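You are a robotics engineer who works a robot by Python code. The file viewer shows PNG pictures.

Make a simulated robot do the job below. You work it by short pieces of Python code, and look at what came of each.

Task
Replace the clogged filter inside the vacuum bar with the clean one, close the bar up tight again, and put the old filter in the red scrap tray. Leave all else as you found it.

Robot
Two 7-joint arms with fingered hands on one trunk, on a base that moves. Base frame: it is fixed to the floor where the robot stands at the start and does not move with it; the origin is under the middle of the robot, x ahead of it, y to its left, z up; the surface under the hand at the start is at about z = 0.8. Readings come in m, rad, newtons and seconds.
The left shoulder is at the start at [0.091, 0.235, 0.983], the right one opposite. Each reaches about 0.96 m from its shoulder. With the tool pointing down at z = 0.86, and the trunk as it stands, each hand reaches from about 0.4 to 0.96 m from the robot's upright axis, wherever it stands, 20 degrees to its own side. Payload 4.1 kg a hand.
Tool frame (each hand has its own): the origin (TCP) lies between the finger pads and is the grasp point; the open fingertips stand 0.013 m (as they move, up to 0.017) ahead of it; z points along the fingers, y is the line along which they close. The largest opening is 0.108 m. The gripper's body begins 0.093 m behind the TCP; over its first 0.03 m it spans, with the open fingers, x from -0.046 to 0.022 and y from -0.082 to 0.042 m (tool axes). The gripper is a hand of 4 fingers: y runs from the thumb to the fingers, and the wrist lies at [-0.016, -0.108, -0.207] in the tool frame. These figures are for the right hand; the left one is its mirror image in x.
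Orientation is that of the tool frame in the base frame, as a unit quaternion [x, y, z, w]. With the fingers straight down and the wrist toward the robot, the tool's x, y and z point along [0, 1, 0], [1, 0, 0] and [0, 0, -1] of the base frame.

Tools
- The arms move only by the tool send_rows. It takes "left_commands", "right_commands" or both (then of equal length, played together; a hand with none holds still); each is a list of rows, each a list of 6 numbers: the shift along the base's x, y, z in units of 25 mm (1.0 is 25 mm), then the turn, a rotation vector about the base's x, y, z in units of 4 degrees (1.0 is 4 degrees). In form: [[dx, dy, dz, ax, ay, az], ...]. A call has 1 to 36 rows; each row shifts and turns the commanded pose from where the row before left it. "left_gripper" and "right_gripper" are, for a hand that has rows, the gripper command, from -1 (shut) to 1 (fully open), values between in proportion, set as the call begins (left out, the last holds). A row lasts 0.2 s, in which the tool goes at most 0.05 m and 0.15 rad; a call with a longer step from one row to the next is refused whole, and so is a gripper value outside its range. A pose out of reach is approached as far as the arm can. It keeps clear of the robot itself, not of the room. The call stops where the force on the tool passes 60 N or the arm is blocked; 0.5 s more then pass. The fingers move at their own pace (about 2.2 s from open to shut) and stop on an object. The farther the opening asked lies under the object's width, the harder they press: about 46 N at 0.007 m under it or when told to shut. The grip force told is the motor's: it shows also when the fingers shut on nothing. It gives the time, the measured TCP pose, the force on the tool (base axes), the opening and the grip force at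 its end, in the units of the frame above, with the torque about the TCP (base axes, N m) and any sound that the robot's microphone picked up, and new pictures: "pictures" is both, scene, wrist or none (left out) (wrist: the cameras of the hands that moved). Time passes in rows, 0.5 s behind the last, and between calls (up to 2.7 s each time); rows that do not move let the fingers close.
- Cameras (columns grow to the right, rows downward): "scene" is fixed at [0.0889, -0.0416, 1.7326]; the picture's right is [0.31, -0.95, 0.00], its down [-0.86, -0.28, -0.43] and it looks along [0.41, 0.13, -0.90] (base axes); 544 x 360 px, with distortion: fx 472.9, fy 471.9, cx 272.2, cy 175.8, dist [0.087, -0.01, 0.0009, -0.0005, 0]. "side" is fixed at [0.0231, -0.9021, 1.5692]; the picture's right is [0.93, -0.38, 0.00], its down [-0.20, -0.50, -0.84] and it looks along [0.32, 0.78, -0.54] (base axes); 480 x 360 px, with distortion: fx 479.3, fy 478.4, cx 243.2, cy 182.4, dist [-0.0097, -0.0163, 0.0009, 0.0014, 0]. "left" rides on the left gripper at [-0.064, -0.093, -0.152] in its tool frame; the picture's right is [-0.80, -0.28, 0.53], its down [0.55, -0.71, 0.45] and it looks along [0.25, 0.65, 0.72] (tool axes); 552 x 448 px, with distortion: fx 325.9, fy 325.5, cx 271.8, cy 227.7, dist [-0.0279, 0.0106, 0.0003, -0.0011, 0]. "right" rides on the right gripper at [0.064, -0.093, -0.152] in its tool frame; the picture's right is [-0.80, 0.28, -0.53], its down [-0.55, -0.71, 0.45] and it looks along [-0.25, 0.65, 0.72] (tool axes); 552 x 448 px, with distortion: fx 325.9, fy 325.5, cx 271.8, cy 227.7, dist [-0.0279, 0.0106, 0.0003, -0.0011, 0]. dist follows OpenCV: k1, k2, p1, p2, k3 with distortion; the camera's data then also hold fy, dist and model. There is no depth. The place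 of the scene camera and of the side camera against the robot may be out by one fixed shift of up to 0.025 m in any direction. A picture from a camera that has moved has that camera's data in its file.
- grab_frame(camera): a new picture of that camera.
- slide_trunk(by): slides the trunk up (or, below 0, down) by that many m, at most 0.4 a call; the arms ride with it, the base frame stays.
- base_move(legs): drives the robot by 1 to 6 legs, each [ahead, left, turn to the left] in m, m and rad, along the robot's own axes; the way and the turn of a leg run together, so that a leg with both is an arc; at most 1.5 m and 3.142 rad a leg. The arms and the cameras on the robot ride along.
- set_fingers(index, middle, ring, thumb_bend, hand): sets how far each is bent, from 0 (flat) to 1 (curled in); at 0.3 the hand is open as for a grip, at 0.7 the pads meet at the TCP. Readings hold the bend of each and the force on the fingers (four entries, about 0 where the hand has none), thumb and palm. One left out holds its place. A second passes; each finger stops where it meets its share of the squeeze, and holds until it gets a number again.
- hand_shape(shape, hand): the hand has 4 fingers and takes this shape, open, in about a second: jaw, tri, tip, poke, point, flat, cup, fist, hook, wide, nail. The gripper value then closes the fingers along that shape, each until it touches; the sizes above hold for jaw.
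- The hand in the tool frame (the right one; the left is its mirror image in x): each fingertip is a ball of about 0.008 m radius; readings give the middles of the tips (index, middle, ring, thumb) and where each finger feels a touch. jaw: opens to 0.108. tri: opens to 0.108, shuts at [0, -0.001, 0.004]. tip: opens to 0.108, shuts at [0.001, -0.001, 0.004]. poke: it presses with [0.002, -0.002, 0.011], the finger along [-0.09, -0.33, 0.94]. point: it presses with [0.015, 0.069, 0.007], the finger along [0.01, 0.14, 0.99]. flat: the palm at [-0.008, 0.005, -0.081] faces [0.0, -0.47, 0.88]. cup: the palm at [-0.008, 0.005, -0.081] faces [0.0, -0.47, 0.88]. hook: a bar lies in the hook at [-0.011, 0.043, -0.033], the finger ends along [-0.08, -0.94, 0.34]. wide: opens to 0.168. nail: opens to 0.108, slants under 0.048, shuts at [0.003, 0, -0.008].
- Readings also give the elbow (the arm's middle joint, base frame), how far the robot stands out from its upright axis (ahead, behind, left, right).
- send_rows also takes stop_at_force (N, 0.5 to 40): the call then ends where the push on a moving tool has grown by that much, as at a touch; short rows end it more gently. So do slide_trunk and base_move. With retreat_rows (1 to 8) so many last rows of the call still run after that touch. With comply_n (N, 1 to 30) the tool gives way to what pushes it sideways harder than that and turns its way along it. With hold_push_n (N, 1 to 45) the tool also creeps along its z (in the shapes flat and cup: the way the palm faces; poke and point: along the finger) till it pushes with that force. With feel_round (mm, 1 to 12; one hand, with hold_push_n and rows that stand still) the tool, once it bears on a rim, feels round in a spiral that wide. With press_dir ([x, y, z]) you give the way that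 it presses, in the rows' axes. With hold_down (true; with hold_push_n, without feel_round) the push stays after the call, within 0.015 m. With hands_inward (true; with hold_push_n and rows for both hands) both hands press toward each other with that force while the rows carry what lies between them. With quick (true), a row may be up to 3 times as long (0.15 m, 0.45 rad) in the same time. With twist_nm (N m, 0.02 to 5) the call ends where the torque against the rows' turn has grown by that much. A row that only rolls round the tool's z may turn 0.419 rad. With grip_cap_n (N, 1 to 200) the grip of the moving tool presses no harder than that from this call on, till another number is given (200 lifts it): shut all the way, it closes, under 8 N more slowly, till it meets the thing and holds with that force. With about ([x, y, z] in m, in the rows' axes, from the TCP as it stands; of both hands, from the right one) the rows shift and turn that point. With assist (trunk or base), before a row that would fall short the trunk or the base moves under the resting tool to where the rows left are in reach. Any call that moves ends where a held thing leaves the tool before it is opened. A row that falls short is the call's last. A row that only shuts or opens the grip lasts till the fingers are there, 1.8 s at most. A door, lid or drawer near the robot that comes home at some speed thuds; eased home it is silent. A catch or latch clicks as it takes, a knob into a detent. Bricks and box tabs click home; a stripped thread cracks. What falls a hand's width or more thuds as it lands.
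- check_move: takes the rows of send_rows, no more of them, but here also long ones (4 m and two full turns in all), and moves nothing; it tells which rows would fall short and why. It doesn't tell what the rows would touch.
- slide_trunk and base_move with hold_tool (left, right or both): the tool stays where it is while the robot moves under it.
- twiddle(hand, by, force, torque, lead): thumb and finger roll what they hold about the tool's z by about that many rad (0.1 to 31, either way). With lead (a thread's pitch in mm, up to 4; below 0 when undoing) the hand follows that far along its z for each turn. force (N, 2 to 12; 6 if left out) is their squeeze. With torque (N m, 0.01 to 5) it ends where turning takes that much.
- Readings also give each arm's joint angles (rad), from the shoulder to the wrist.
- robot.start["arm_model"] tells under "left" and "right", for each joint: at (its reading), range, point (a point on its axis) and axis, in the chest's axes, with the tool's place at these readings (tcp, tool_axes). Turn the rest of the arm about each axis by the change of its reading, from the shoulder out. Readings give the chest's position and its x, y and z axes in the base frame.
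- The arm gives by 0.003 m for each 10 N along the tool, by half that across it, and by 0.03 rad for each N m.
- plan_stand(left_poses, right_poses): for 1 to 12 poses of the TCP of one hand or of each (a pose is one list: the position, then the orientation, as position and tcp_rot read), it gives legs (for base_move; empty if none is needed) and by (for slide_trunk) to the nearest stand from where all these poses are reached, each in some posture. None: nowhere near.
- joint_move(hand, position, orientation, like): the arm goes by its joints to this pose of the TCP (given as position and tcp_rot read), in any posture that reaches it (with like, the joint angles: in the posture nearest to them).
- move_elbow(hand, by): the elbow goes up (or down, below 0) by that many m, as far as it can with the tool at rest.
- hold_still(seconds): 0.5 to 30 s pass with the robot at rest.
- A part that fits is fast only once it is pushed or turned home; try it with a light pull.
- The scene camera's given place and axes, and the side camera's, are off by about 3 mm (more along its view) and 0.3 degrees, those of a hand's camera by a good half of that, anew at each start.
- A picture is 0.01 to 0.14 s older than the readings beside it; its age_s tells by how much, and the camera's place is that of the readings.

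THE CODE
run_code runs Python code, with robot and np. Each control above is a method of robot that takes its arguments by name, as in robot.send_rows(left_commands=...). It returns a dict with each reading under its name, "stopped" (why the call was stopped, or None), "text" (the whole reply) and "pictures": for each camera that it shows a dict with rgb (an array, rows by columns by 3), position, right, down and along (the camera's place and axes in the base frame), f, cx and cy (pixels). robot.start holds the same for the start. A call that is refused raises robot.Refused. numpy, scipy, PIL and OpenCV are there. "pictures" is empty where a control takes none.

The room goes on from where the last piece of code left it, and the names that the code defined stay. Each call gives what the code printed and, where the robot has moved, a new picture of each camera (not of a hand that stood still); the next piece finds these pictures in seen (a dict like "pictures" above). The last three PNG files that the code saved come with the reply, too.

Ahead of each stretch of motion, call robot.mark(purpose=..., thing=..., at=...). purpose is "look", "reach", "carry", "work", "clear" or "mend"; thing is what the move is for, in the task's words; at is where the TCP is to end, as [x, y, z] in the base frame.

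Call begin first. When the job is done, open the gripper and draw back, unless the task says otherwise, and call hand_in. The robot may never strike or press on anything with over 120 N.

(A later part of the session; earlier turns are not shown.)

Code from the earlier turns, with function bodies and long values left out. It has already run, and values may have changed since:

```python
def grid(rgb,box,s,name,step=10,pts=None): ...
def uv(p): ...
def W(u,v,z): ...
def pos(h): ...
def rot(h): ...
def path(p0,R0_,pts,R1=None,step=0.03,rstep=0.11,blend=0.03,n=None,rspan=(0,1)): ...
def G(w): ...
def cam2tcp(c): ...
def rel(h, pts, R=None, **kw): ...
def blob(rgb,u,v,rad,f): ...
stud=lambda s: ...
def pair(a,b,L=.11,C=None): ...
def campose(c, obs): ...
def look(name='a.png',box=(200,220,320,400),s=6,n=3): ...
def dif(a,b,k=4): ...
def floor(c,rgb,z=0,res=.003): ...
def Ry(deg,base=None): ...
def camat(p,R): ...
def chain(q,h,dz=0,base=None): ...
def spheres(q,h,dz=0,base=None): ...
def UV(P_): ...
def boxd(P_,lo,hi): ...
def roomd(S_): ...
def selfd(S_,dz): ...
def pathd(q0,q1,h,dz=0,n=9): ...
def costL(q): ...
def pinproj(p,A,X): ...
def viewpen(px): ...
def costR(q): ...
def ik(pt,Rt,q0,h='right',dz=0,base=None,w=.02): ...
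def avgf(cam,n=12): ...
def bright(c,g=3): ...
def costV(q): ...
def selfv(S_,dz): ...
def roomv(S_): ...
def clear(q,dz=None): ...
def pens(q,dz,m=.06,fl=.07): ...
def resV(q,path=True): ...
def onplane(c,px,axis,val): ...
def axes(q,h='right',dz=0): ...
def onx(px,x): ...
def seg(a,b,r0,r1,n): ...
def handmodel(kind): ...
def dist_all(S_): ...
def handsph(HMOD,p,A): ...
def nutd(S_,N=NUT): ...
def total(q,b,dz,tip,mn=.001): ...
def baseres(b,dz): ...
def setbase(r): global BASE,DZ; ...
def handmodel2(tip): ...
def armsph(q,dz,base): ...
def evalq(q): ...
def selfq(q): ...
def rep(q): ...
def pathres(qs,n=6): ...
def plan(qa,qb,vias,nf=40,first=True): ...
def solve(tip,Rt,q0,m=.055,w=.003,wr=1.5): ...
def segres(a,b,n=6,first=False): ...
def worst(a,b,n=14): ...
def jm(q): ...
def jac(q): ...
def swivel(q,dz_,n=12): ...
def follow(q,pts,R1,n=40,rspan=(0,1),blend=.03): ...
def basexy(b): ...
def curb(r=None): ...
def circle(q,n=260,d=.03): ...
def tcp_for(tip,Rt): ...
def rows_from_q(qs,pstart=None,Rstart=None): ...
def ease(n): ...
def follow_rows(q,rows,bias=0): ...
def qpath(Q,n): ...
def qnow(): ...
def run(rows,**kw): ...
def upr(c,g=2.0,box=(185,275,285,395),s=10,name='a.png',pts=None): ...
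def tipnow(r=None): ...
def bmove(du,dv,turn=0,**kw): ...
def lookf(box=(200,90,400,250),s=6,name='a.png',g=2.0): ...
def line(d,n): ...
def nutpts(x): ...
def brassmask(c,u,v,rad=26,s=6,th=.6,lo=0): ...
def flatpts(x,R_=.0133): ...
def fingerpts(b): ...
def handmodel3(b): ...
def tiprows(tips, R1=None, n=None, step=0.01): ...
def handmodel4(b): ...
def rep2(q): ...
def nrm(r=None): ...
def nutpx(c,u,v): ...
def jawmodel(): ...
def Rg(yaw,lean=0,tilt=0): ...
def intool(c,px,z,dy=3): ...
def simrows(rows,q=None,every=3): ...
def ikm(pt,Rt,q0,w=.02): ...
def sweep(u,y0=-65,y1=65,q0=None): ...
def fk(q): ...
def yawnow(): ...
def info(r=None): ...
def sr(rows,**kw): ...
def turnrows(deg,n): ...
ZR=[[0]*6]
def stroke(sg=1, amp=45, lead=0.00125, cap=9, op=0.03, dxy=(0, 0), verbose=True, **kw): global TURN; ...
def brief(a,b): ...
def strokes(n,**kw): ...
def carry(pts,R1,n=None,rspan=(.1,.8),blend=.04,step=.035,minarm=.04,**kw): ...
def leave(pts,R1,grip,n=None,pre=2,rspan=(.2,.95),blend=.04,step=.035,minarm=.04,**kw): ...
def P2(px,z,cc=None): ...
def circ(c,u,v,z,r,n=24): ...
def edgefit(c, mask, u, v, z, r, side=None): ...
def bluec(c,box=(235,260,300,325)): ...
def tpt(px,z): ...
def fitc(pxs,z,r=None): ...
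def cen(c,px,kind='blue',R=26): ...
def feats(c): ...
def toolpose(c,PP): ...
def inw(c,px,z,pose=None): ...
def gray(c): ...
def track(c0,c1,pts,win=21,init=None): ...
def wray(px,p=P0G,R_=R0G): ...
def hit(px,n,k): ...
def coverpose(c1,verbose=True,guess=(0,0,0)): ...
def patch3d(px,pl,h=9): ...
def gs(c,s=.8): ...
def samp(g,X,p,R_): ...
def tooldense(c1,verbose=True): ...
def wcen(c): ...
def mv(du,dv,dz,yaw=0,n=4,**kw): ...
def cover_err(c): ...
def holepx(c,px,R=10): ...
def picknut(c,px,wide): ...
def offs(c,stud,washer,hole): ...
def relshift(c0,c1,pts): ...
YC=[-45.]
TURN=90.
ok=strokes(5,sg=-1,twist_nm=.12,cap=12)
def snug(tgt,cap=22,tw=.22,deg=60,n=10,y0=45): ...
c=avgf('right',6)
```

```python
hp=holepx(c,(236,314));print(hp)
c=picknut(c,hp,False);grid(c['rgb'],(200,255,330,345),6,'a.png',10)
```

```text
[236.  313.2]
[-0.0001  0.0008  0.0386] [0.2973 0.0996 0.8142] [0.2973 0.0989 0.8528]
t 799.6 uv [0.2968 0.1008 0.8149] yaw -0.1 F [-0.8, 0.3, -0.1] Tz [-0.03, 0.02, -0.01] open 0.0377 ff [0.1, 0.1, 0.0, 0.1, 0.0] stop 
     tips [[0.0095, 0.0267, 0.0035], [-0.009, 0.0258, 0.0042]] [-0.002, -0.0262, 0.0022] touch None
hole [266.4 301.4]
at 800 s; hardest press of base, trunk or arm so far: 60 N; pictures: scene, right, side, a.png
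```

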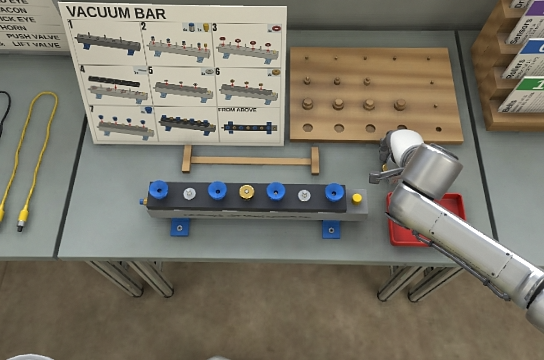

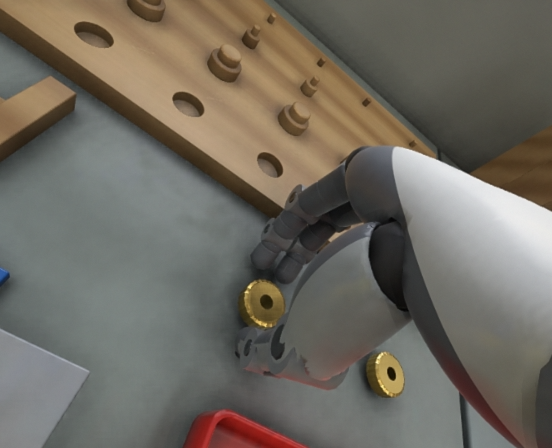

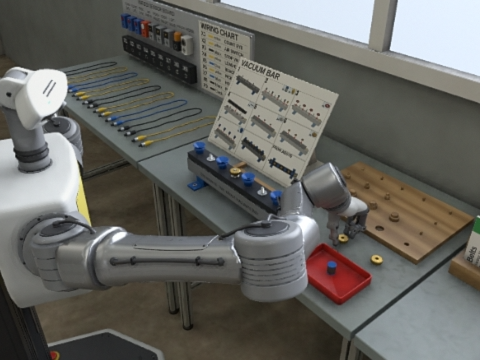

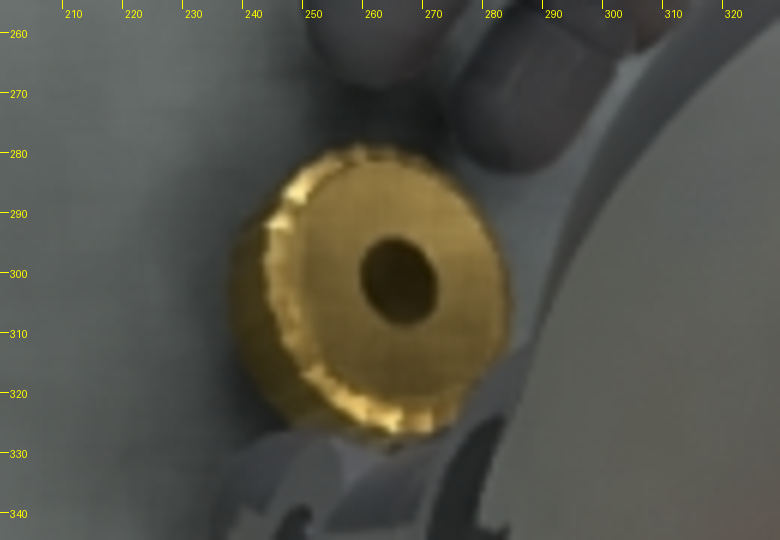

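```python
t,P_,cp=intool(c,(266.4,301.4),.8142);print(t,P_,cp)
t0=tpt((267.5,297),0);print(t0)
d=rot('right').apply([t[0]-t0[0],t[1]-t0[1],0]);print(d)
rows=[np.r_[(d+[0,0,-.0012])/.025/2,0,0,0].tolist()]*2
r=sr(rows,stop_at_force=2.5)
c=avgf('right',2);c=avgf('right',6);hp=holepx(c,(267,298));print('hole',hp)
if np.linalg.norm(hp-[267.5,297])<3.5:
    r=sr(ZR*4,right_gripper=-1,grip_cap_n=9)
    c=avgf('right',2);c=avgf('right',6);print('hole',holepx(c,(267,297)))
grid(c['rgb'],(200,255,330,345),6,'a.png',10)
```

```text
[-0.0013 -0.0026  0.0001] [0.2981 0.0982 0.8142] [0.2968 0.1008 0.8143]
[-0.001   0.0002  0.    ]
[-0.0026 -0.0011  0.    ]
t 800.5 uv [0.297  0.0968 0.8123] yaw -0.1 F [-0.4, 0.2, 1.2] Tz [0.01, 0.0, 0.03] open 0.0364 ff [0.0, 0.4, 0.0, 0.0, 0.5] stop 
     tips [[0.0094, 0.025, 0.0035], [-0.0091, 0.0248, 0.0041]] [-0.0014, -0.0249, 0.0028] touch [None, [-0.013, 0.0231, 0.0126], None, [0.002, -0.029, 0.0137]]
hole [270.  296.3]
t 801.8 uv [0.2968 0.0968 0.8126] yaw -0.1 F [-0.7, 0.1, 1.0] Tz [0.02, 0.0, 0.02] open 0.0252 ff [2.6, 3.8, 0.0, 0.0, 6.8] stop 
     tips [[0.0088, 0.0184, 0.0035], [-0.0096, 0.0198, 0.004]] [0.0002, -0.0166, 0.0021] touch [[0.0058, 0.0133, 0.0039], [-0.0069, 0.015, 0.0046], None, [-0.0011, -0.0109, 0.0018]]
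hole [269.2 294.8]
at 802 s; hardest press of base, trunk or arm so far: 60 N; pictures: scene, right, side, a.png
```

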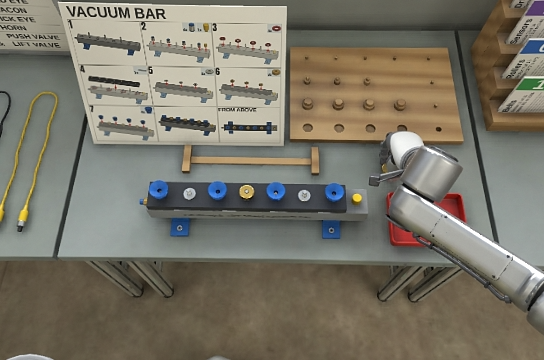

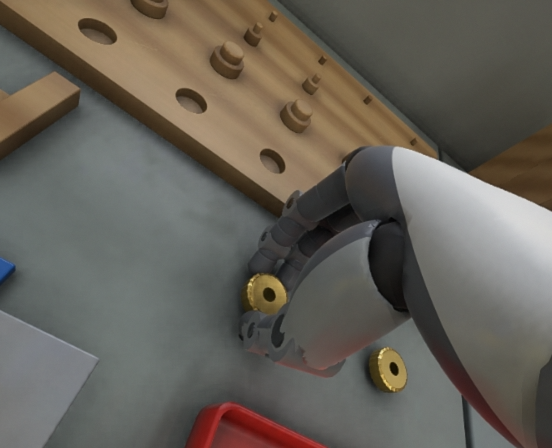

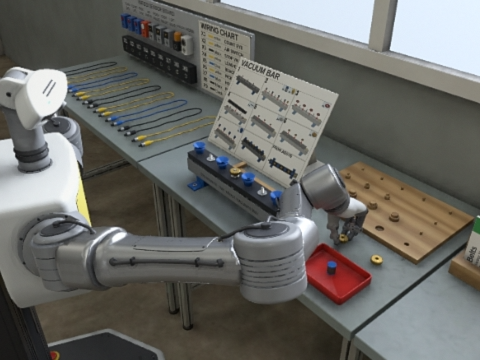

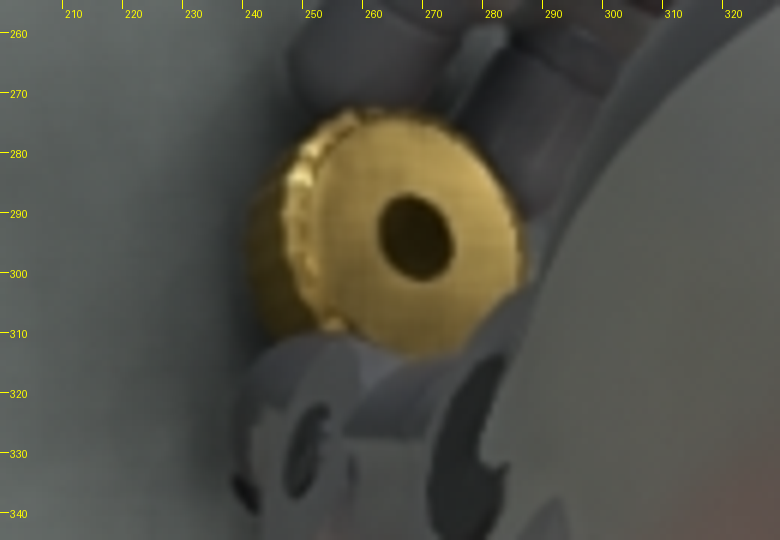

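```python
robot.mark(purpose='carry',thing='second nut to the left stud',at=W(-.1094,-.003,.912).tolist())
r=carry([(.297,.098,.90),(.25,.075,.962),(-.02,.01,.966),(-.1094,-.0025,.964),(-.1094,-.0025,.943)],Rg(45),n=24,blend=.035,rspan=(.2,.88))
c=avgf('right',2);c=avgf('right',6);grid(c['rgb'],(200,265,300,345),9,'a.png',10);print(holepx(c,(268,296)))
```

```text
t 807.1 uv [-0.1087 -0.003   0.9437] yaw 44.6 F [1.0, 0.0, 0.5] Tz [0.0, -0.04, -0.03] open 0.0242 ff [2.6, 4.0, 0.0, 0.0, 5.8] stop 
     tips [[0.0089, 0.0188, 0.0046], [-0.0099, 0.0195, 0.0041]] [0.0003, -0.0178, 0.0021] touch [[0.0062, 0.0131, 0.0041], [-0.0069, 0.014, 0.0038], None, [-0.0007, -0.0114, 0.0035]]
     elbow [ 0.3  -0.2   1.18] [ 2.01  0.59 -1.42  2.    1.52 -0.85  0.88]
[268.5 295.7]
at 807 s; hardest press of base, trunk or arm so far: 60 N; pictures: scene, right, side, a.png
```

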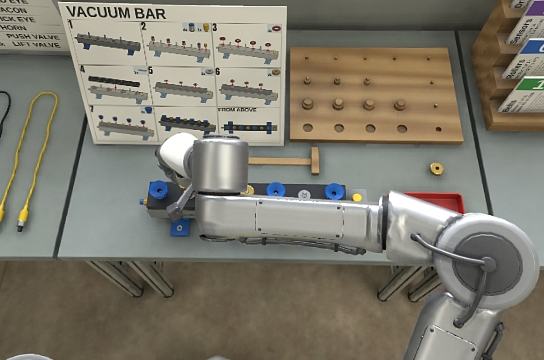

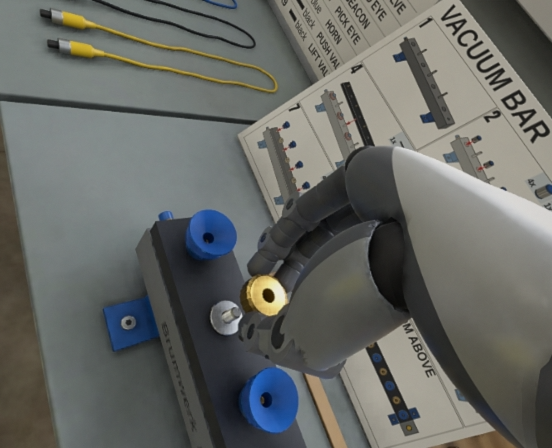

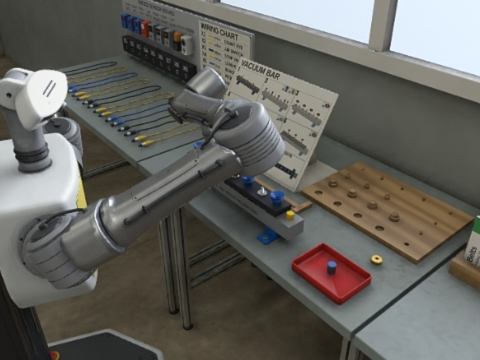

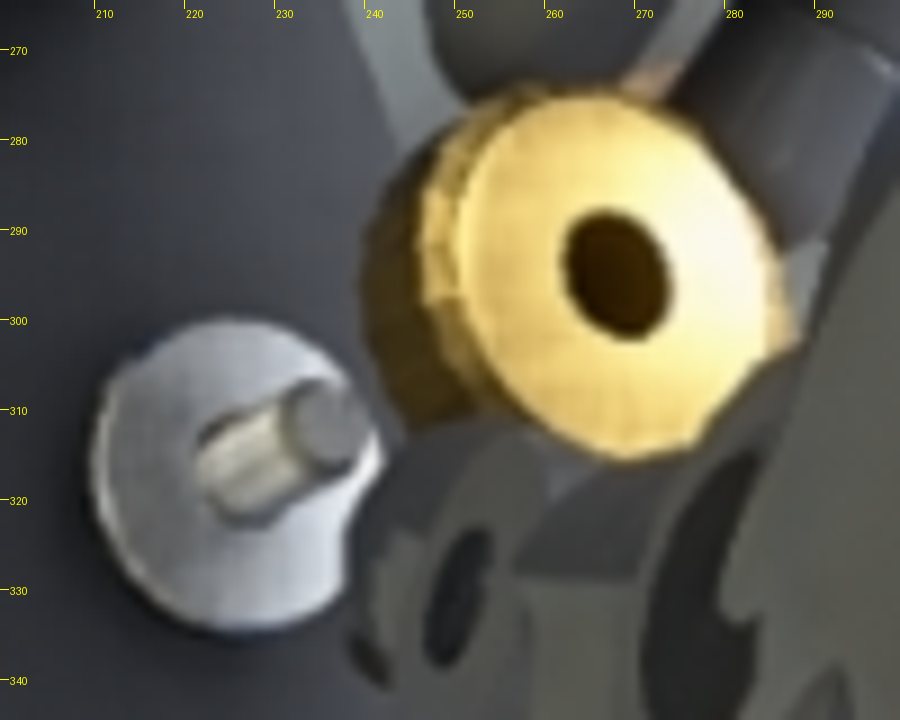

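```python
a,w,h,zt=offs(c,(235.6,311.7),(226.0,317.2),(268.1,295.1))
print(tpt((268.1,295.1),-.0015))
def rim(box,s,pts): return [(box[0]+x/s-.5,box[1]+y/s-.5) for x,y in pts]
print(fitc(rim((200,265),9,[(230,318),(150,345),(100,400),(89,465),(110,550),(170,615),(245,633),(320,610),(330,362)]),zt-.8925))
print(fitc(rim((200,265),9,[(457,220),(480,135),(530,100),(600,95),(700,135),(765,240),(478,350),(560,435),(630,460)]),-.0012))
```

```text
0.9424500295831219 stud [0.0016 0.     0.0355] washer [0.0017 0.0002 0.05  ] hole [-0.0008  0.0012 -0.0005] tilt [-0.05  0.25  0.  ]
[-0.0003  0.0005 -0.0015]
(array([0.0017, 0.0003, 0.012 ]), np.float64(0.0003))
(array([-0.0005,  0.0011,  0.0121]), np.float64(0.0003))
at 807 s; hardest press of base, trunk or arm so far: 60 N; pictures: none, as the robot has not moved
```

```python
d=rot('right').apply([.0021,-.0009,0]);d[2]=0
rows=[np.r_[(d*f+np.array([0,0,-.0185])*g)/.025,0,0,0].tolist() for f,g in[(.4,.25),(.4,.35),(.2,.28),(0,.12)]]
r=sr(rows,stop_at_force=3,grip_cap_n=14)
c=avgf('right',2);c=avgf('right',6);grid(c['rgb'],(200,265,300,345),9,'a.png',10);print(holepx(c,(268,296)),uv(cam2tcp(c)[0]))
```

```text
t 808.5 uv [-0.1113 -0.0045  0.925 ] yaw 44.6 F [0.0, 0.3, -0.7] Tz [0.03, 0.01, 0.0] open 0.0227 ff [3.5, 5.5, 0.0, 0.1, 8.0] stop 
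     tips [[0.0089, 0.0188, 0.0046], [-0.0091, 0.0189, 0.0036]] [-0.001, -0.0175, 0.0031] touch [[0.006, 0.0136, 0.0044], [-0.0076, 0.0137, 0.004], None, [-0.0003, -0.0113, 0.0028]]
[267.9 296.1] [-0.1117 -0.0038  0.9234]
at 808 s; hardest press of base, trunk or arm so far: 60 N; pictures: scene, right, side, a.png
```

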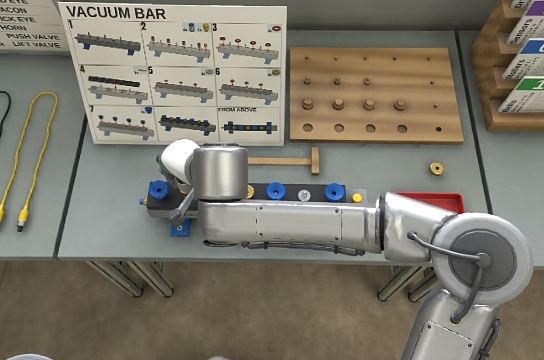

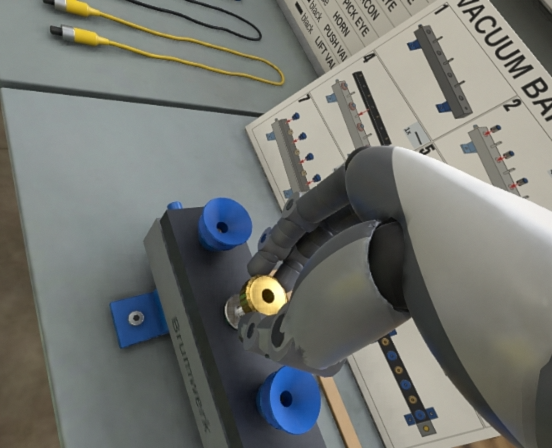

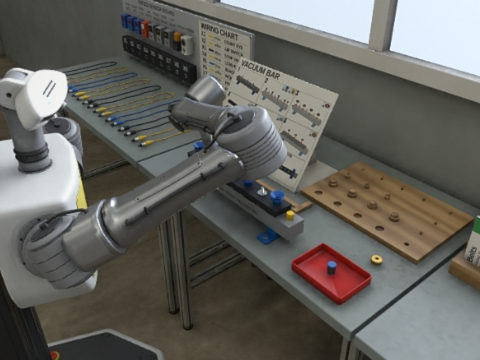

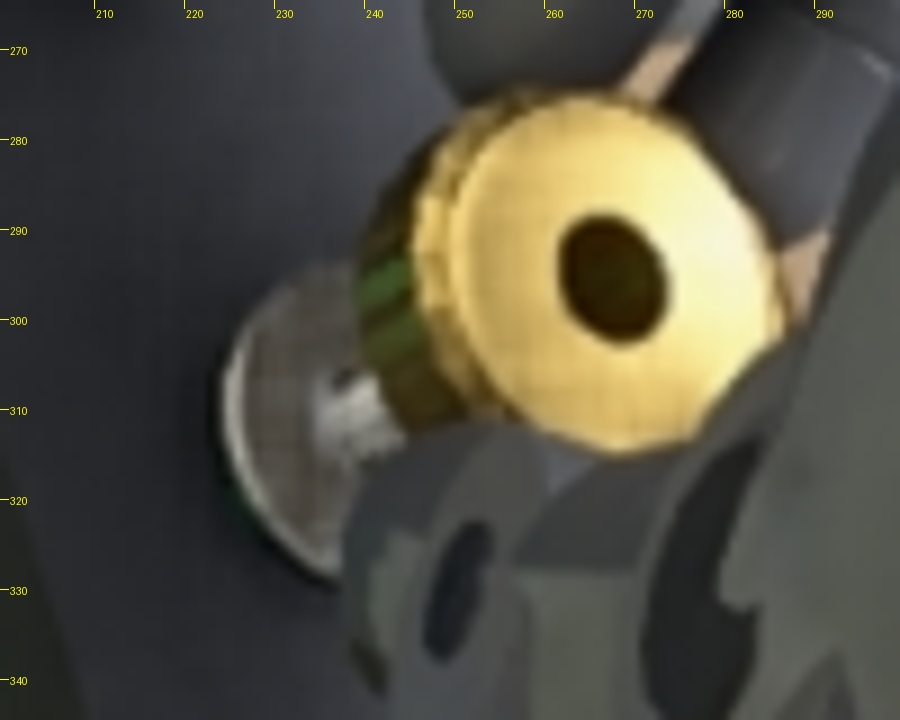

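```python
for zt in(.9236,.9242,.925):
    print(zt,fitc(rim((200,265),9,[(330,260),(275,285),(238,330),(222,400),(235,470),(270,530),(325,575)]),zt-.8925,r=.012))
print(fitc(rim((200,265),9,[(452,220),(476,135),(525,100),(600,94),(700,138),(762,243),(473,350),(545,428),(630,453)]),-.0012),tpt((267.5,295.6),-.0012))
```

```text
0.9236 (array([-0.0004,  0.0002,  0.01  ]), np.float64(0.0001))
0.9242 (array([-0.0006,  0.0005,  0.01  ]), np.float64(0.0001))
0.925 (array([-0.0008,  0.0009,  0.01  ]), np.float64(0.0001))
(array([-0.0001,  0.0011,  0.012 ]), np.float64(0.0003)) [-0.0002  0.0002 -0.0012]
at 808 s; hardest press of base, trunk or arm so far: 60 N; pictures: none, as the robot has not moved
```

```python
r=sr(line((0,0,-.015),8),stop_at_force=5,grip_cap_n=18)
c=avgf('right',2);c=avgf('right',6);grid(c['rgb'],(200,265,300,345),9,'a.png',10);print(holepx(c,(268,296)),uv(cam2tcp(c)[0]))
```

```text
t 810.8 uv [-0.1101 -0.0041  0.9122] yaw 44.4 F [-1.2, -3.7, 1.1] Tz [0.03, 0.02, -0.05] open 0.0219 ff [6.4, 8.9, 0.0, 0.1, 16.9] stop stopped in row 8 (right hand): the force on the tool changed by as muc
     tips [[0.0084, 0.0176, 0.0033], [-0.0097, 0.0178, 0.0028]] [-0.001, -0.0175, 0.0031] touch [[0.0072, 0.0124, 0.0029], [-0.0064, 0.0137, 0.0029], None, [-0.0006, -0.013, 0.0029]]
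[268.8 296.2] [-0.1102 -0.0041  0.9119]
at 811 s; hardest press of base, trunk or arm so far: 60 N; pictures: scene, right, side, a.png
```

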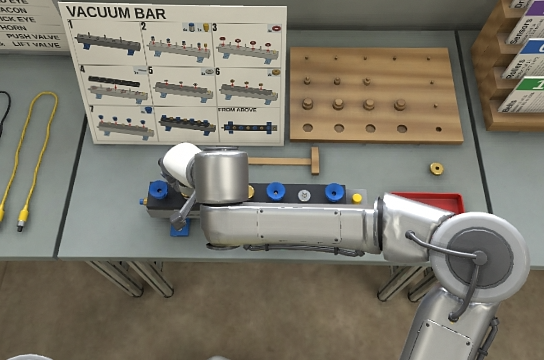

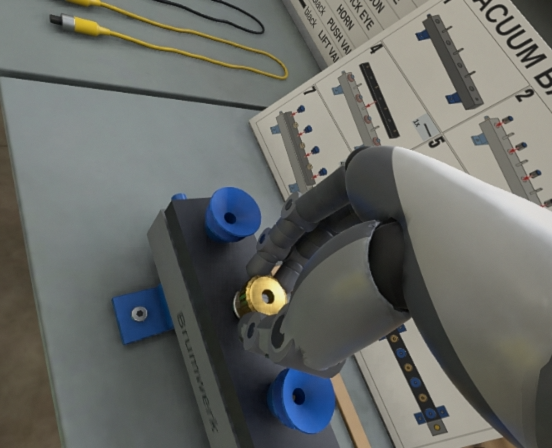

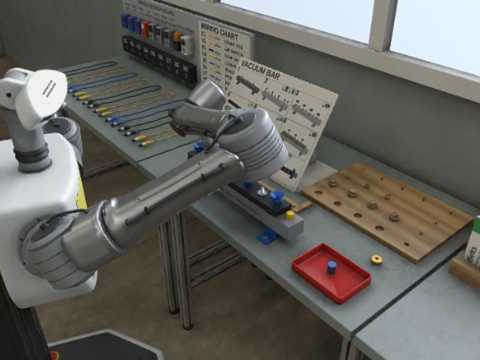

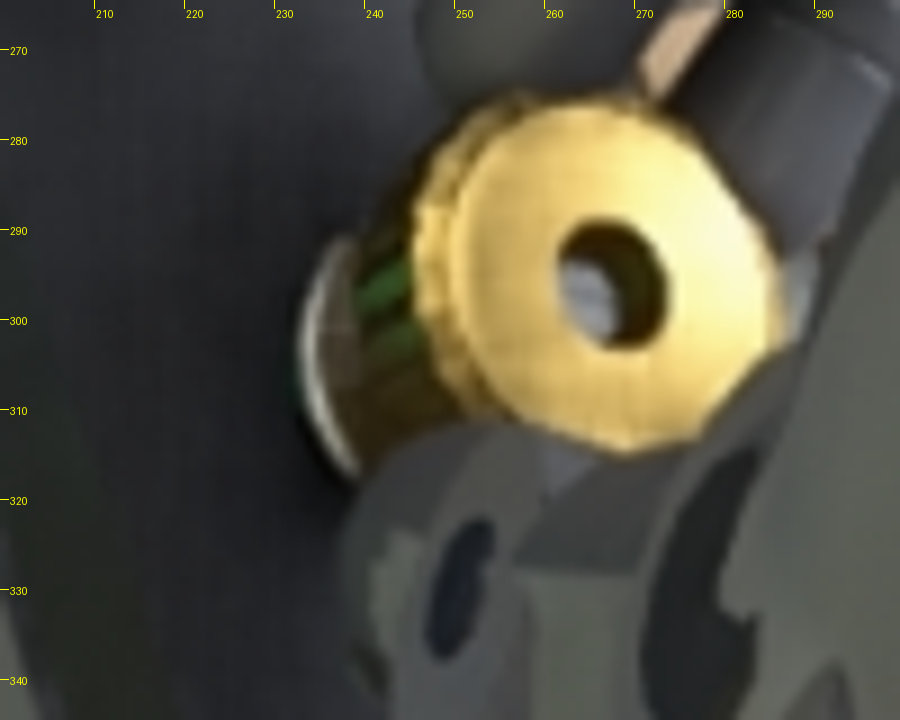

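```python
robot.mark(purpose='work',thing='screw the left nut down',at=W(-.11,-.004,.906).tolist())
rows=turnrows(-45-yawnow(),8)
rows[0][0]=-.0002/.025;rows[0][1]=-.0005/.025
r=sr(rows,grip_cap_n=12,hold_push_n=3,twist_nm=.15)
YC=[yawnow() if r['stopped'] else -45.];TURN=90.
c=avgf('right',2);c=avgf('right',6);grid(c['rgb'],(200,265,300,345),9,'a.png',10);print(uv(cam2tcp(c)[0]))
```

```text
t 812.9 uv [-0.1114 -0.0042  0.9134] yaw -44.5 F [1.7, 3.7, 1.7] Tz [-0.01, -0.05, 0.07] open 0.0216 ff [5.8, 6.1, 0.0, 0.1, 10.8] stop 
     tips [[0.0093, 0.0184, 0.0042], [-0.0085, 0.0186, 0.0044]] [0.0006, -0.0181, 0.0029] touch [[0.0074, 0.0135, 0.0043], [-0.006, 0.0139, 0.0048], None, [0.0004, -0.0119, 0.0038]]
[-0.1117 -0.0042  0.9125]
at 813 s; hardest press of base, trunk or arm so far: 60 N; pictures: scene, right, side, a.png
```

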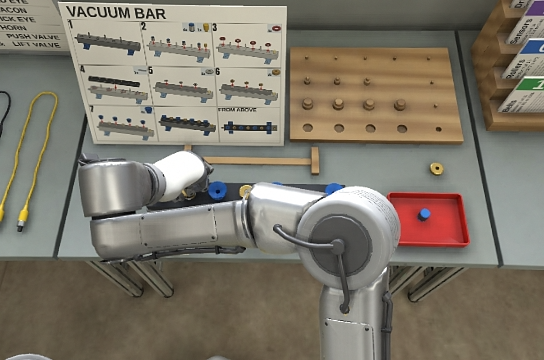

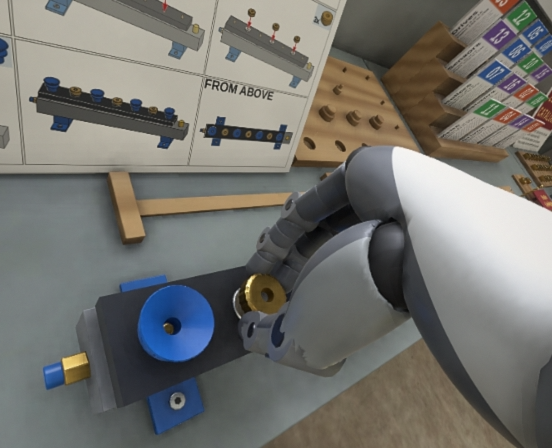

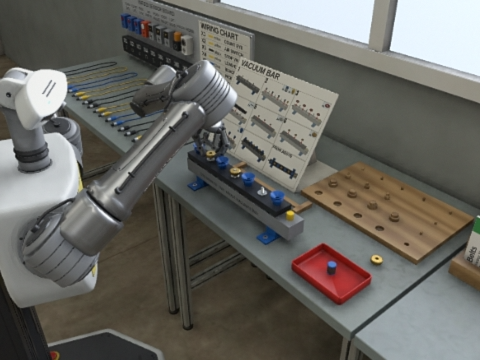

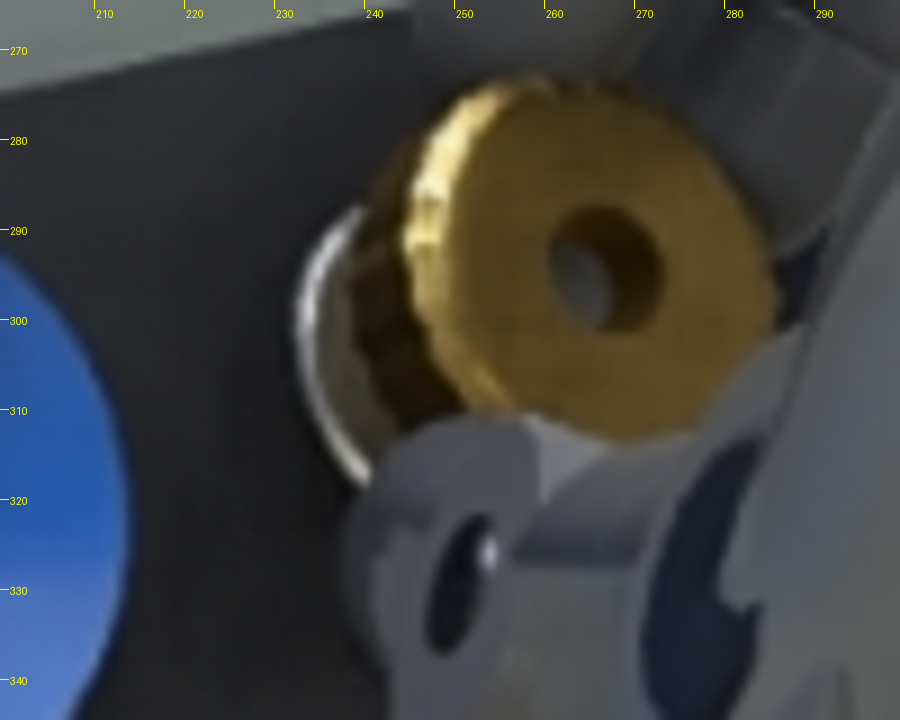

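```python
ok=strokes(1,sg=-1,twist_nm=.12,dxy=(.0003,.0005))
if ok: ok=strokes(4,sg=-1,twist_nm=.12)
print(ok,TURN,uv(pos('right')),yawnow())
c=avgf('right',2);c=avgf('right',6);grid(c['rgb'],(200,265,300,345),9,'a.png',10)
```

```text
180 open: [-0.5, -0.2, 0.0] 0.1 0.0304 | grip: [-0.1099 -0.0023  0.9109] [3.6, 0.5, -1.2] 0.03 0.0214 [0.0041, 0.0034, None, 0.0016] None
270 open: [0.8, -0.1, 0.5] 0.1 0.031 | grip: [-0.1107 -0.0022  0.912 ] [3.1, 1.8, 0.5] 0.0 0.0177 [0.0051, 0.0048, None, 0.0032] None
360 open: [0.0, 0.3, -0.8] 0.1 0.0323 | grip: [-0.1093 -0.0033  0.9099] [2.4, -0.3, 1.1] 0.01 0.0216 [0.0039, 0.0042, None, 0.0024] None
450 open: [-0.4, 0.3, 0.7] 0.1 0.0315 | grip: [-0.1106 -0.0039  0.9103] [1.8, 3.0, 0.2] 0.01 0.0205 [0.0044, 0.0037, None, 0.0024] None
540 open: [0.1, 0.5, 0.1] 0.1 0.0288 | grip: [-0.1103 -0.0039  0.9098] [1.5, 4.2, 0.1] -0.01 0.02 [0.0042, 0.0036, None, 0.0022] None
True 540.0 [-0.1103 -0.0039  0.9098] -44.85006113787172
at 841 s; hardest press of base, trunk or arm so far: 60 N; pictures: scene, right, side, a.png
```

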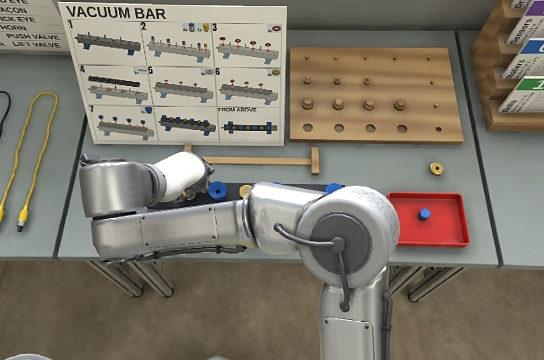

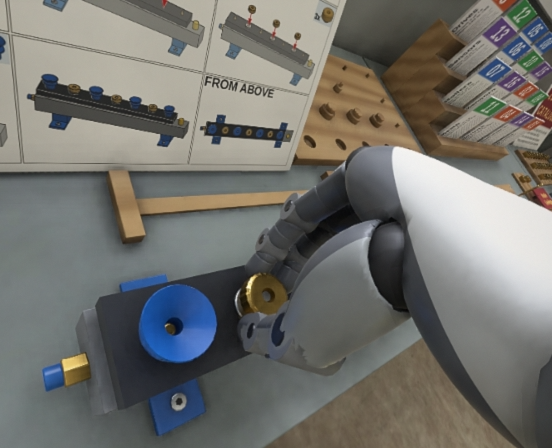

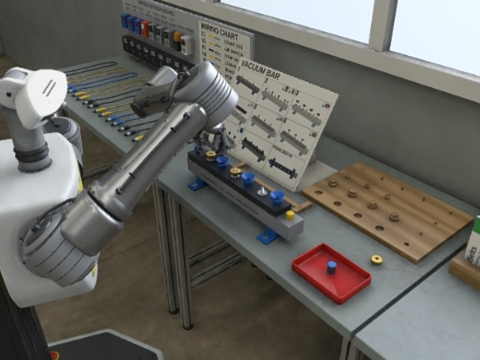

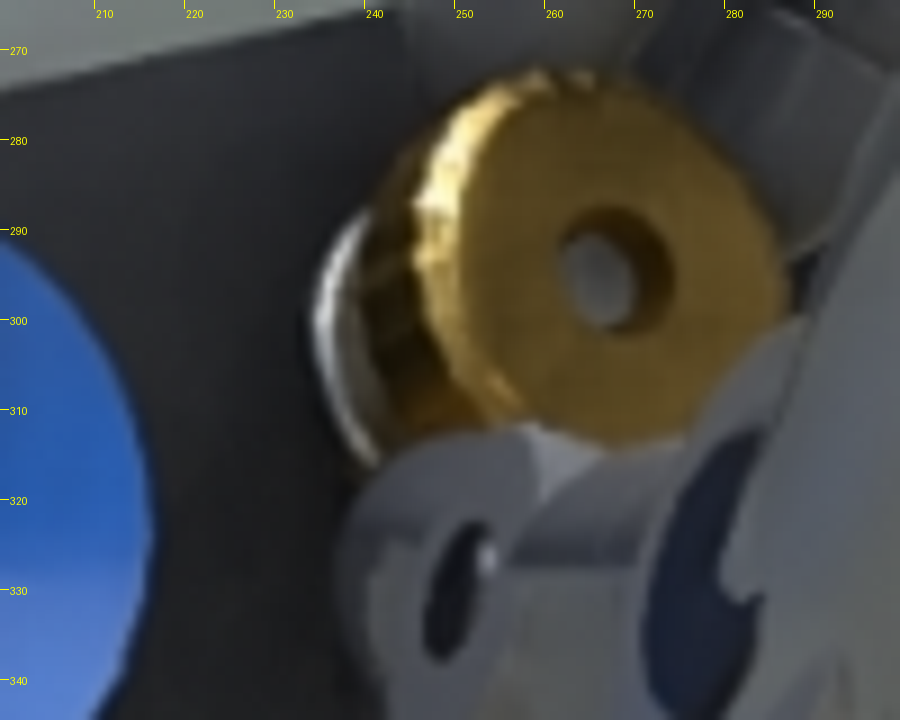

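```python
ok=strokes(1,sg=-1,twist_nm=.12,dxy=(.0004,.0004))
if ok: ok=strokes(7,sg=-1,twist_nm=.12)
if ok: ok=strokes(4,sg=-1,twist_nm=.12,cap=12)
print(ok,TURN,uv(pos('right')),yawnow())
c=avgf('right',2);c=avgf('right',6);grid(c['rgb'],(200,265,300,345),9,'a.png',10)
```

```text
630 open: [-0.1, 0.4, 0.0] 0.1 0.0289 | grip: [-0.1099 -0.0024  0.9082] [1.1, -1.4, 0.5] 0.0 0.0183 [0.0053, 0.0038, None, 0.0036] None
720 open: [-0.3, -0.4, -0.6] 0.1 0.0287 | grip: [-0.1115 -0.002   0.9083] [0.1, -1.8, -1.6] 0.03 0.0202 [0.004, 0.0035, None, 0.0035] None
810 open: [-0.4, 0.9, -0.4] 0.1 0.0289 | grip: [-0.1105 -0.004   0.9085] [2.2, -0.3, 0.2] 0.04 0.0211 [0.0041, 0.0048, None, 0.0032] None
900 open: [0.3, -0.4, 1.2] 0.1 0.0298 | grip: [-0.1093 -0.0025  0.908 ] [2.2, -2.1, 0.6] -0.02 0.0192 [0.0043, 0.0061, None, 0.0035] None
990 open: [0.4, -0.2, 0.0] 0.1 0.0302 | grip: [-0.1102 -0.0033  0.9093] [1.9, 1.2, -0.4] 0.01 0.0189 [0.0056, 0.0038, None, 0.0033] None
1080 open: [0.1, -0.1, 0.2] 0.1 0.0299 | grip: [-0.1101 -0.0033  0.9076] [4.2, 0.8, 0.0] 0.02 0.0221 [0.0046, 0.0041, None, 0.0017] None
1170 open: [0.5, 0.9, 0.6] 0.2 0.0283 | grip: [-0.1102 -0.003   0.9077] [1.4, 0.9, -0.4] 0.02 0.0201 [0.0036, 0.0052, None, 0.0031] None
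1260 open: [0.6, -0.3, 0.2] 0.1 0.0308 | grip: [-0.1108 -0.0041  0.9069] [1.9, 0.8, -0.7] 0.02 0.0224 [0.0037, 0.0046, None, 0.0025] None
1350 open: [-0.7, -0.1, -0.2] 0.1 0.0308 | grip: [-0.1104 -0.0017  0.9075] [3.0, -2.9, 0.1] 0.04 0.018 [0.0056, 0.0041, None, 0.0029] None
1440 open: [0.4, 0.0, 0.5] 0.1 0.03 | grip: [-0.1099 -0.0029  0.9067] [1.2, 2.7, 0.5] 0.02 0.0177 [0.0051, 0.0043, None, 0.0029] None
1530 open: [-0.4, -0.3, -0.1] 0.0 0.0295 | grip: [-0.112  -0.003   0.9062] [2.7, 4.0, 1.0] 0.09 0.0197 [0.0041, 0.0036, None, 0.0023] None
1620 open: [0.8, 0.0, -0.1] 0.3 0.0309 | grip: [-0.1112 -0.001   0.906 ] [3.6, 3.8, -1.0] 0.13 0.0198 [0.0038, 0.005, None, 0.0035] stopped in row 8 (right hand): the torque grew by the amount asked; the commanded pose is now the measured one
CHECK
False 1620.0 [-0.1112 -0.001   0.906 ] -39.70084236669338
at 908 s; hardest press of base, trunk or arm so far: 60 N; pictures: scene, right, side, a.png
```

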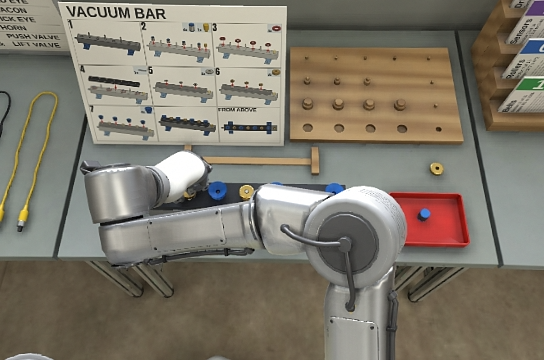

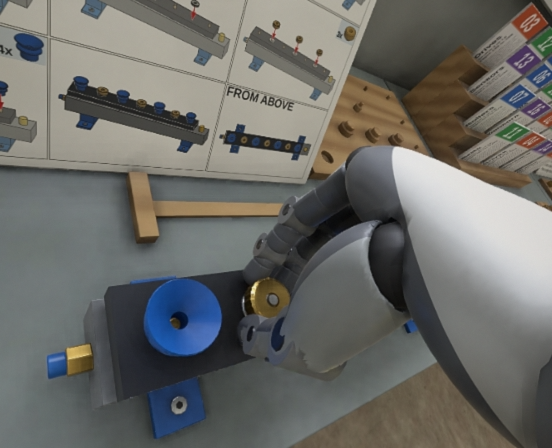

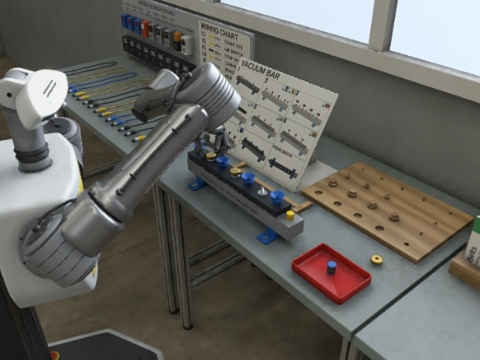

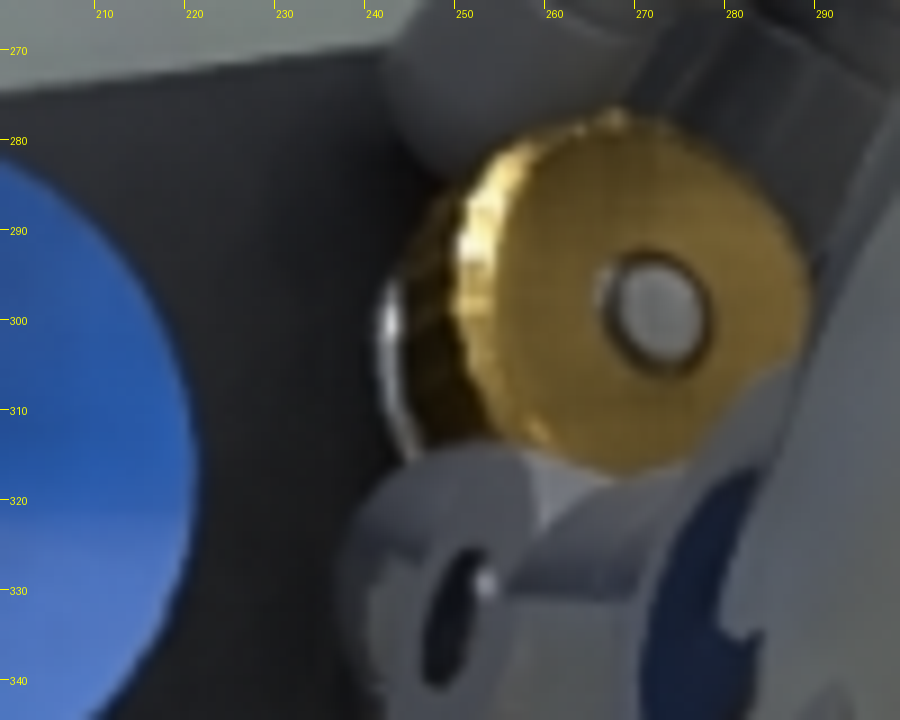

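```python
r=snug((-.1102,-.003,.9066))
```

```text
t 911.5 uv [-0.1124 -0.0036  0.9082] yaw 45.3 F [-0.9, -0.5, 0.5] Tz [0.0, -0.02, 0.01] open 0.0311 ff [0.0, 0.0, 0.0, 0.0, 0.0] stop 
     tips [[0.0091, 0.0218, 0.0044], [-0.0085, 0.0216, 0.0039]] [-0.0019, -0.024, 0.003] touch None
t 914.8 uv [-0.1154 -0.0043  0.9069] yaw 14.9 F [-1.3, 4.0, 0.2] Tz [0.0, -0.04, 0.14] open 0.0171 ff [9.2, 15.6, 0.1, 0.1, 19.5] stop stopped in row 9 (right hand): the torque grew by the amount asked; th
     tips [[0.0094, 0.0117, 0.0031], [-0.0088, 0.0176, 0.0057]] [-0.0015, -0.0191, 0.0022] touch [[0.0047, 0.0081, 0.0022], [-0.0084, 0.0135, 0.0051], None, [-0.001, -0.0134, 0.0015]]
yaw 14.891671155050044 torque [0.0, -0.04, 0.14] [9.2, 15.6, 0.1, 0.1, 19.5, 0.1]
t: 914.8
left_position: [-0.0841, 0.5331, 1.4167]
left_tcp_rot: [0.288, 0.79, 0.459, 0.288]
left_force: [0.2, 0.1, -0.1]
left_wrist_torque: [0.02, 0.0, -0.02]
left_opening: 0.1077
left_finger_force: 0.1
left_shape: jaw
left_bend: [0.3, 0.3, 0.3, 0.3]
left_finger forces: [0.0, 0.0, 0.0, 0.0, 0.0, 0.0]
left_fingertips: [[-0.0088, 0.0604, 0.0039], [0.0098, 0.0617, 0.0042], [0.0277, 0.0609, 0.0001], [
at 915 s; hardest press of base, trunk or arm so far: 60 N; pictures: scene, right, side, a.png, b.png
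```

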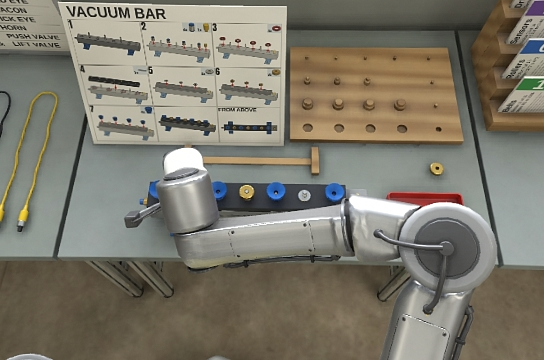

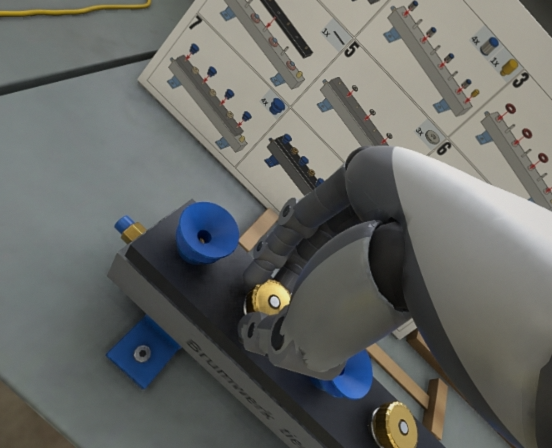

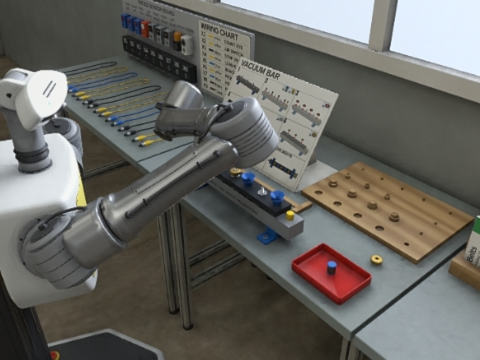

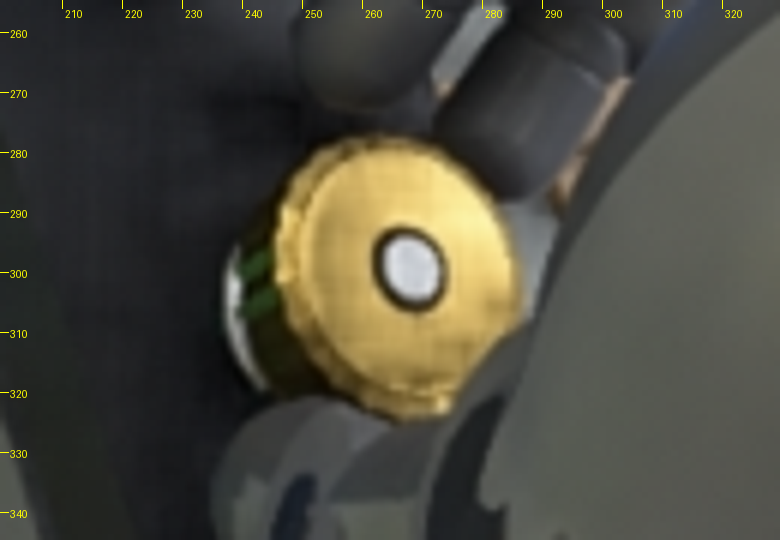

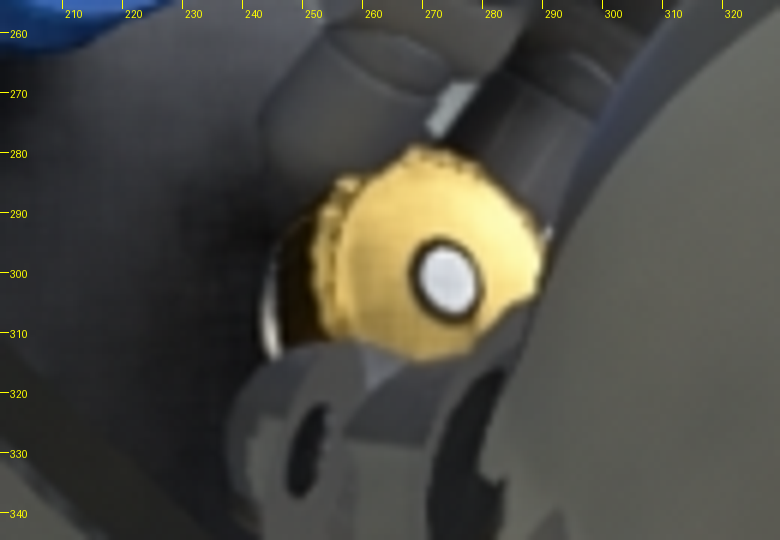

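```python
robot.mark(purpose='reach',thing='third nut parked on the table',at=W(.400,.102,.814).tolist())
r=leave([(-.111,-.003,.965),(.30,.06,.963),(.400,.102,.91),(.400,.102,.853)],Rg(0),G(.034),n=24,blend=.035,rspan=(.3,.9))
c=avgf('right',2);c=avgf('right',6);grid(c['rgb'],(180,230,330,350),5,'a.png',10)
```

```text
t 922.1 uv [0.3991 0.1025 0.8558] yaw -0.0 F [0.5, -0.3, 0.1] Tz [-0.03, -0.03, -0.02] open 0.0352 ff [0.0, 0.1, 0.0, 0.0, 0.0] stop 
     tips [[0.0091, 0.024, 0.0057], [-0.0099, 0.0252, 0.0041]] [-0.0021, -0.0253, 0.0032] touch None
     elbow [ 0.49 -0.34  1.09] [ 1.63  1.17 -1.57  1.71  1.44 -0.83  0.66]
at 922 s; hardest press of base, trunk or arm so far: 60 N; pictures: scene, right, side, a.png
```

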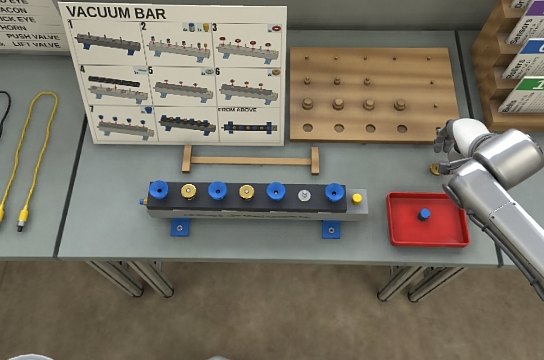

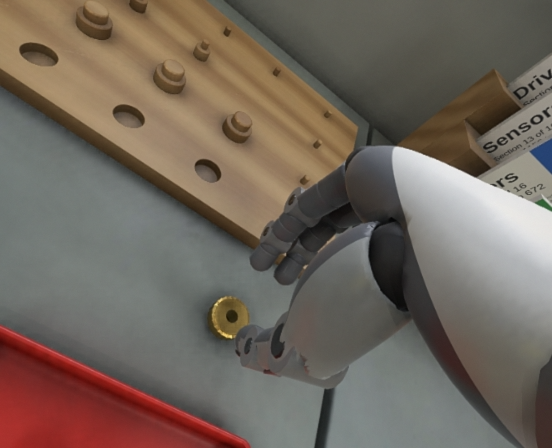

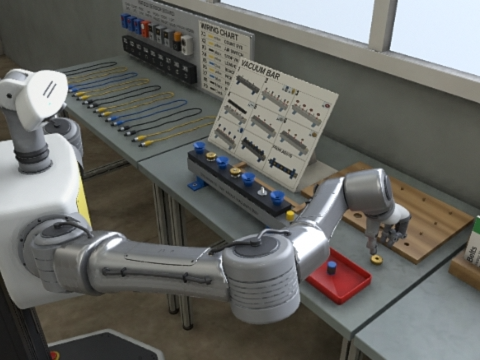

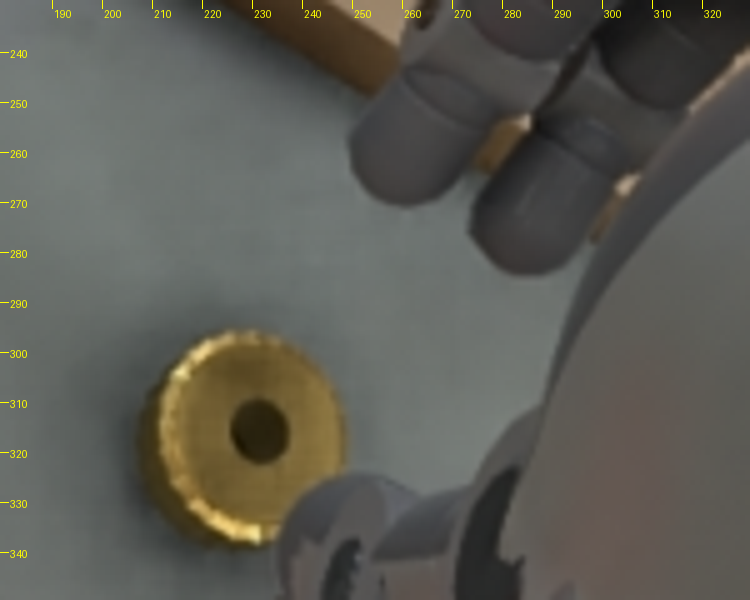

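```python
hp=holepx(c,(232,316));print(hp)
t,P_,cp=intool(c,hp,.8142);print(t,P_,cp)
d=rot('right').apply([t[0]+.0003,t[1]-.001,0]);d[2]=0;h=(cp[2]+uv(pos('right'))[2])/2-.8137
rows=path(pos('right'),rot('right'),[pos('right')+d+[0,0,-(h-.022)]],None,n=3)+line((0,0,-.016),3)+line((0,0,-.006),3)
r=sr(rows,right_gripper=G(.036),stop_at_force=2.5)
c=avgf('right',2);c=avgf('right',6);hp=holepx(c,(267,298));print('hole',hp,intool(c,hp,.8142))
grid(c['rgb'],(200,255,330,345),6,'a.png',10)
```

```text
[231.9 316.2]
[ 0.0009 -0.0012  0.0412] [0.3983 0.1023 0.8142] [0.3995 0.1034 0.8554]
t 924.3 uv [0.4009 0.1005 0.8122] yaw -0.0 F [0.1, -0.7, 1.4] Tz [0.07, -0.06, -0.04] open 0.0364 ff [2.1, 0.0, 0.0, 0.0, 0.1] stop 
     tips [[0.0091, 0.0249, 0.0042], [-0.0099, 0.0252, 0.0041]] [-0.0025, -0.0262, 0.0031] touch [[0.0116, 0.0258, 0.013], None, None, None]
hole [266.8 295.1] (array([ 0.0006, -0.0001, -0.0019]), array([0.3994, 0.1008, 0.8142]), array([0.3999, 0.1009, 0.8123]))
at 924 s; hardest press of base, trunk or arm so far: 60 N; pictures: scene, right, side, a.png
```

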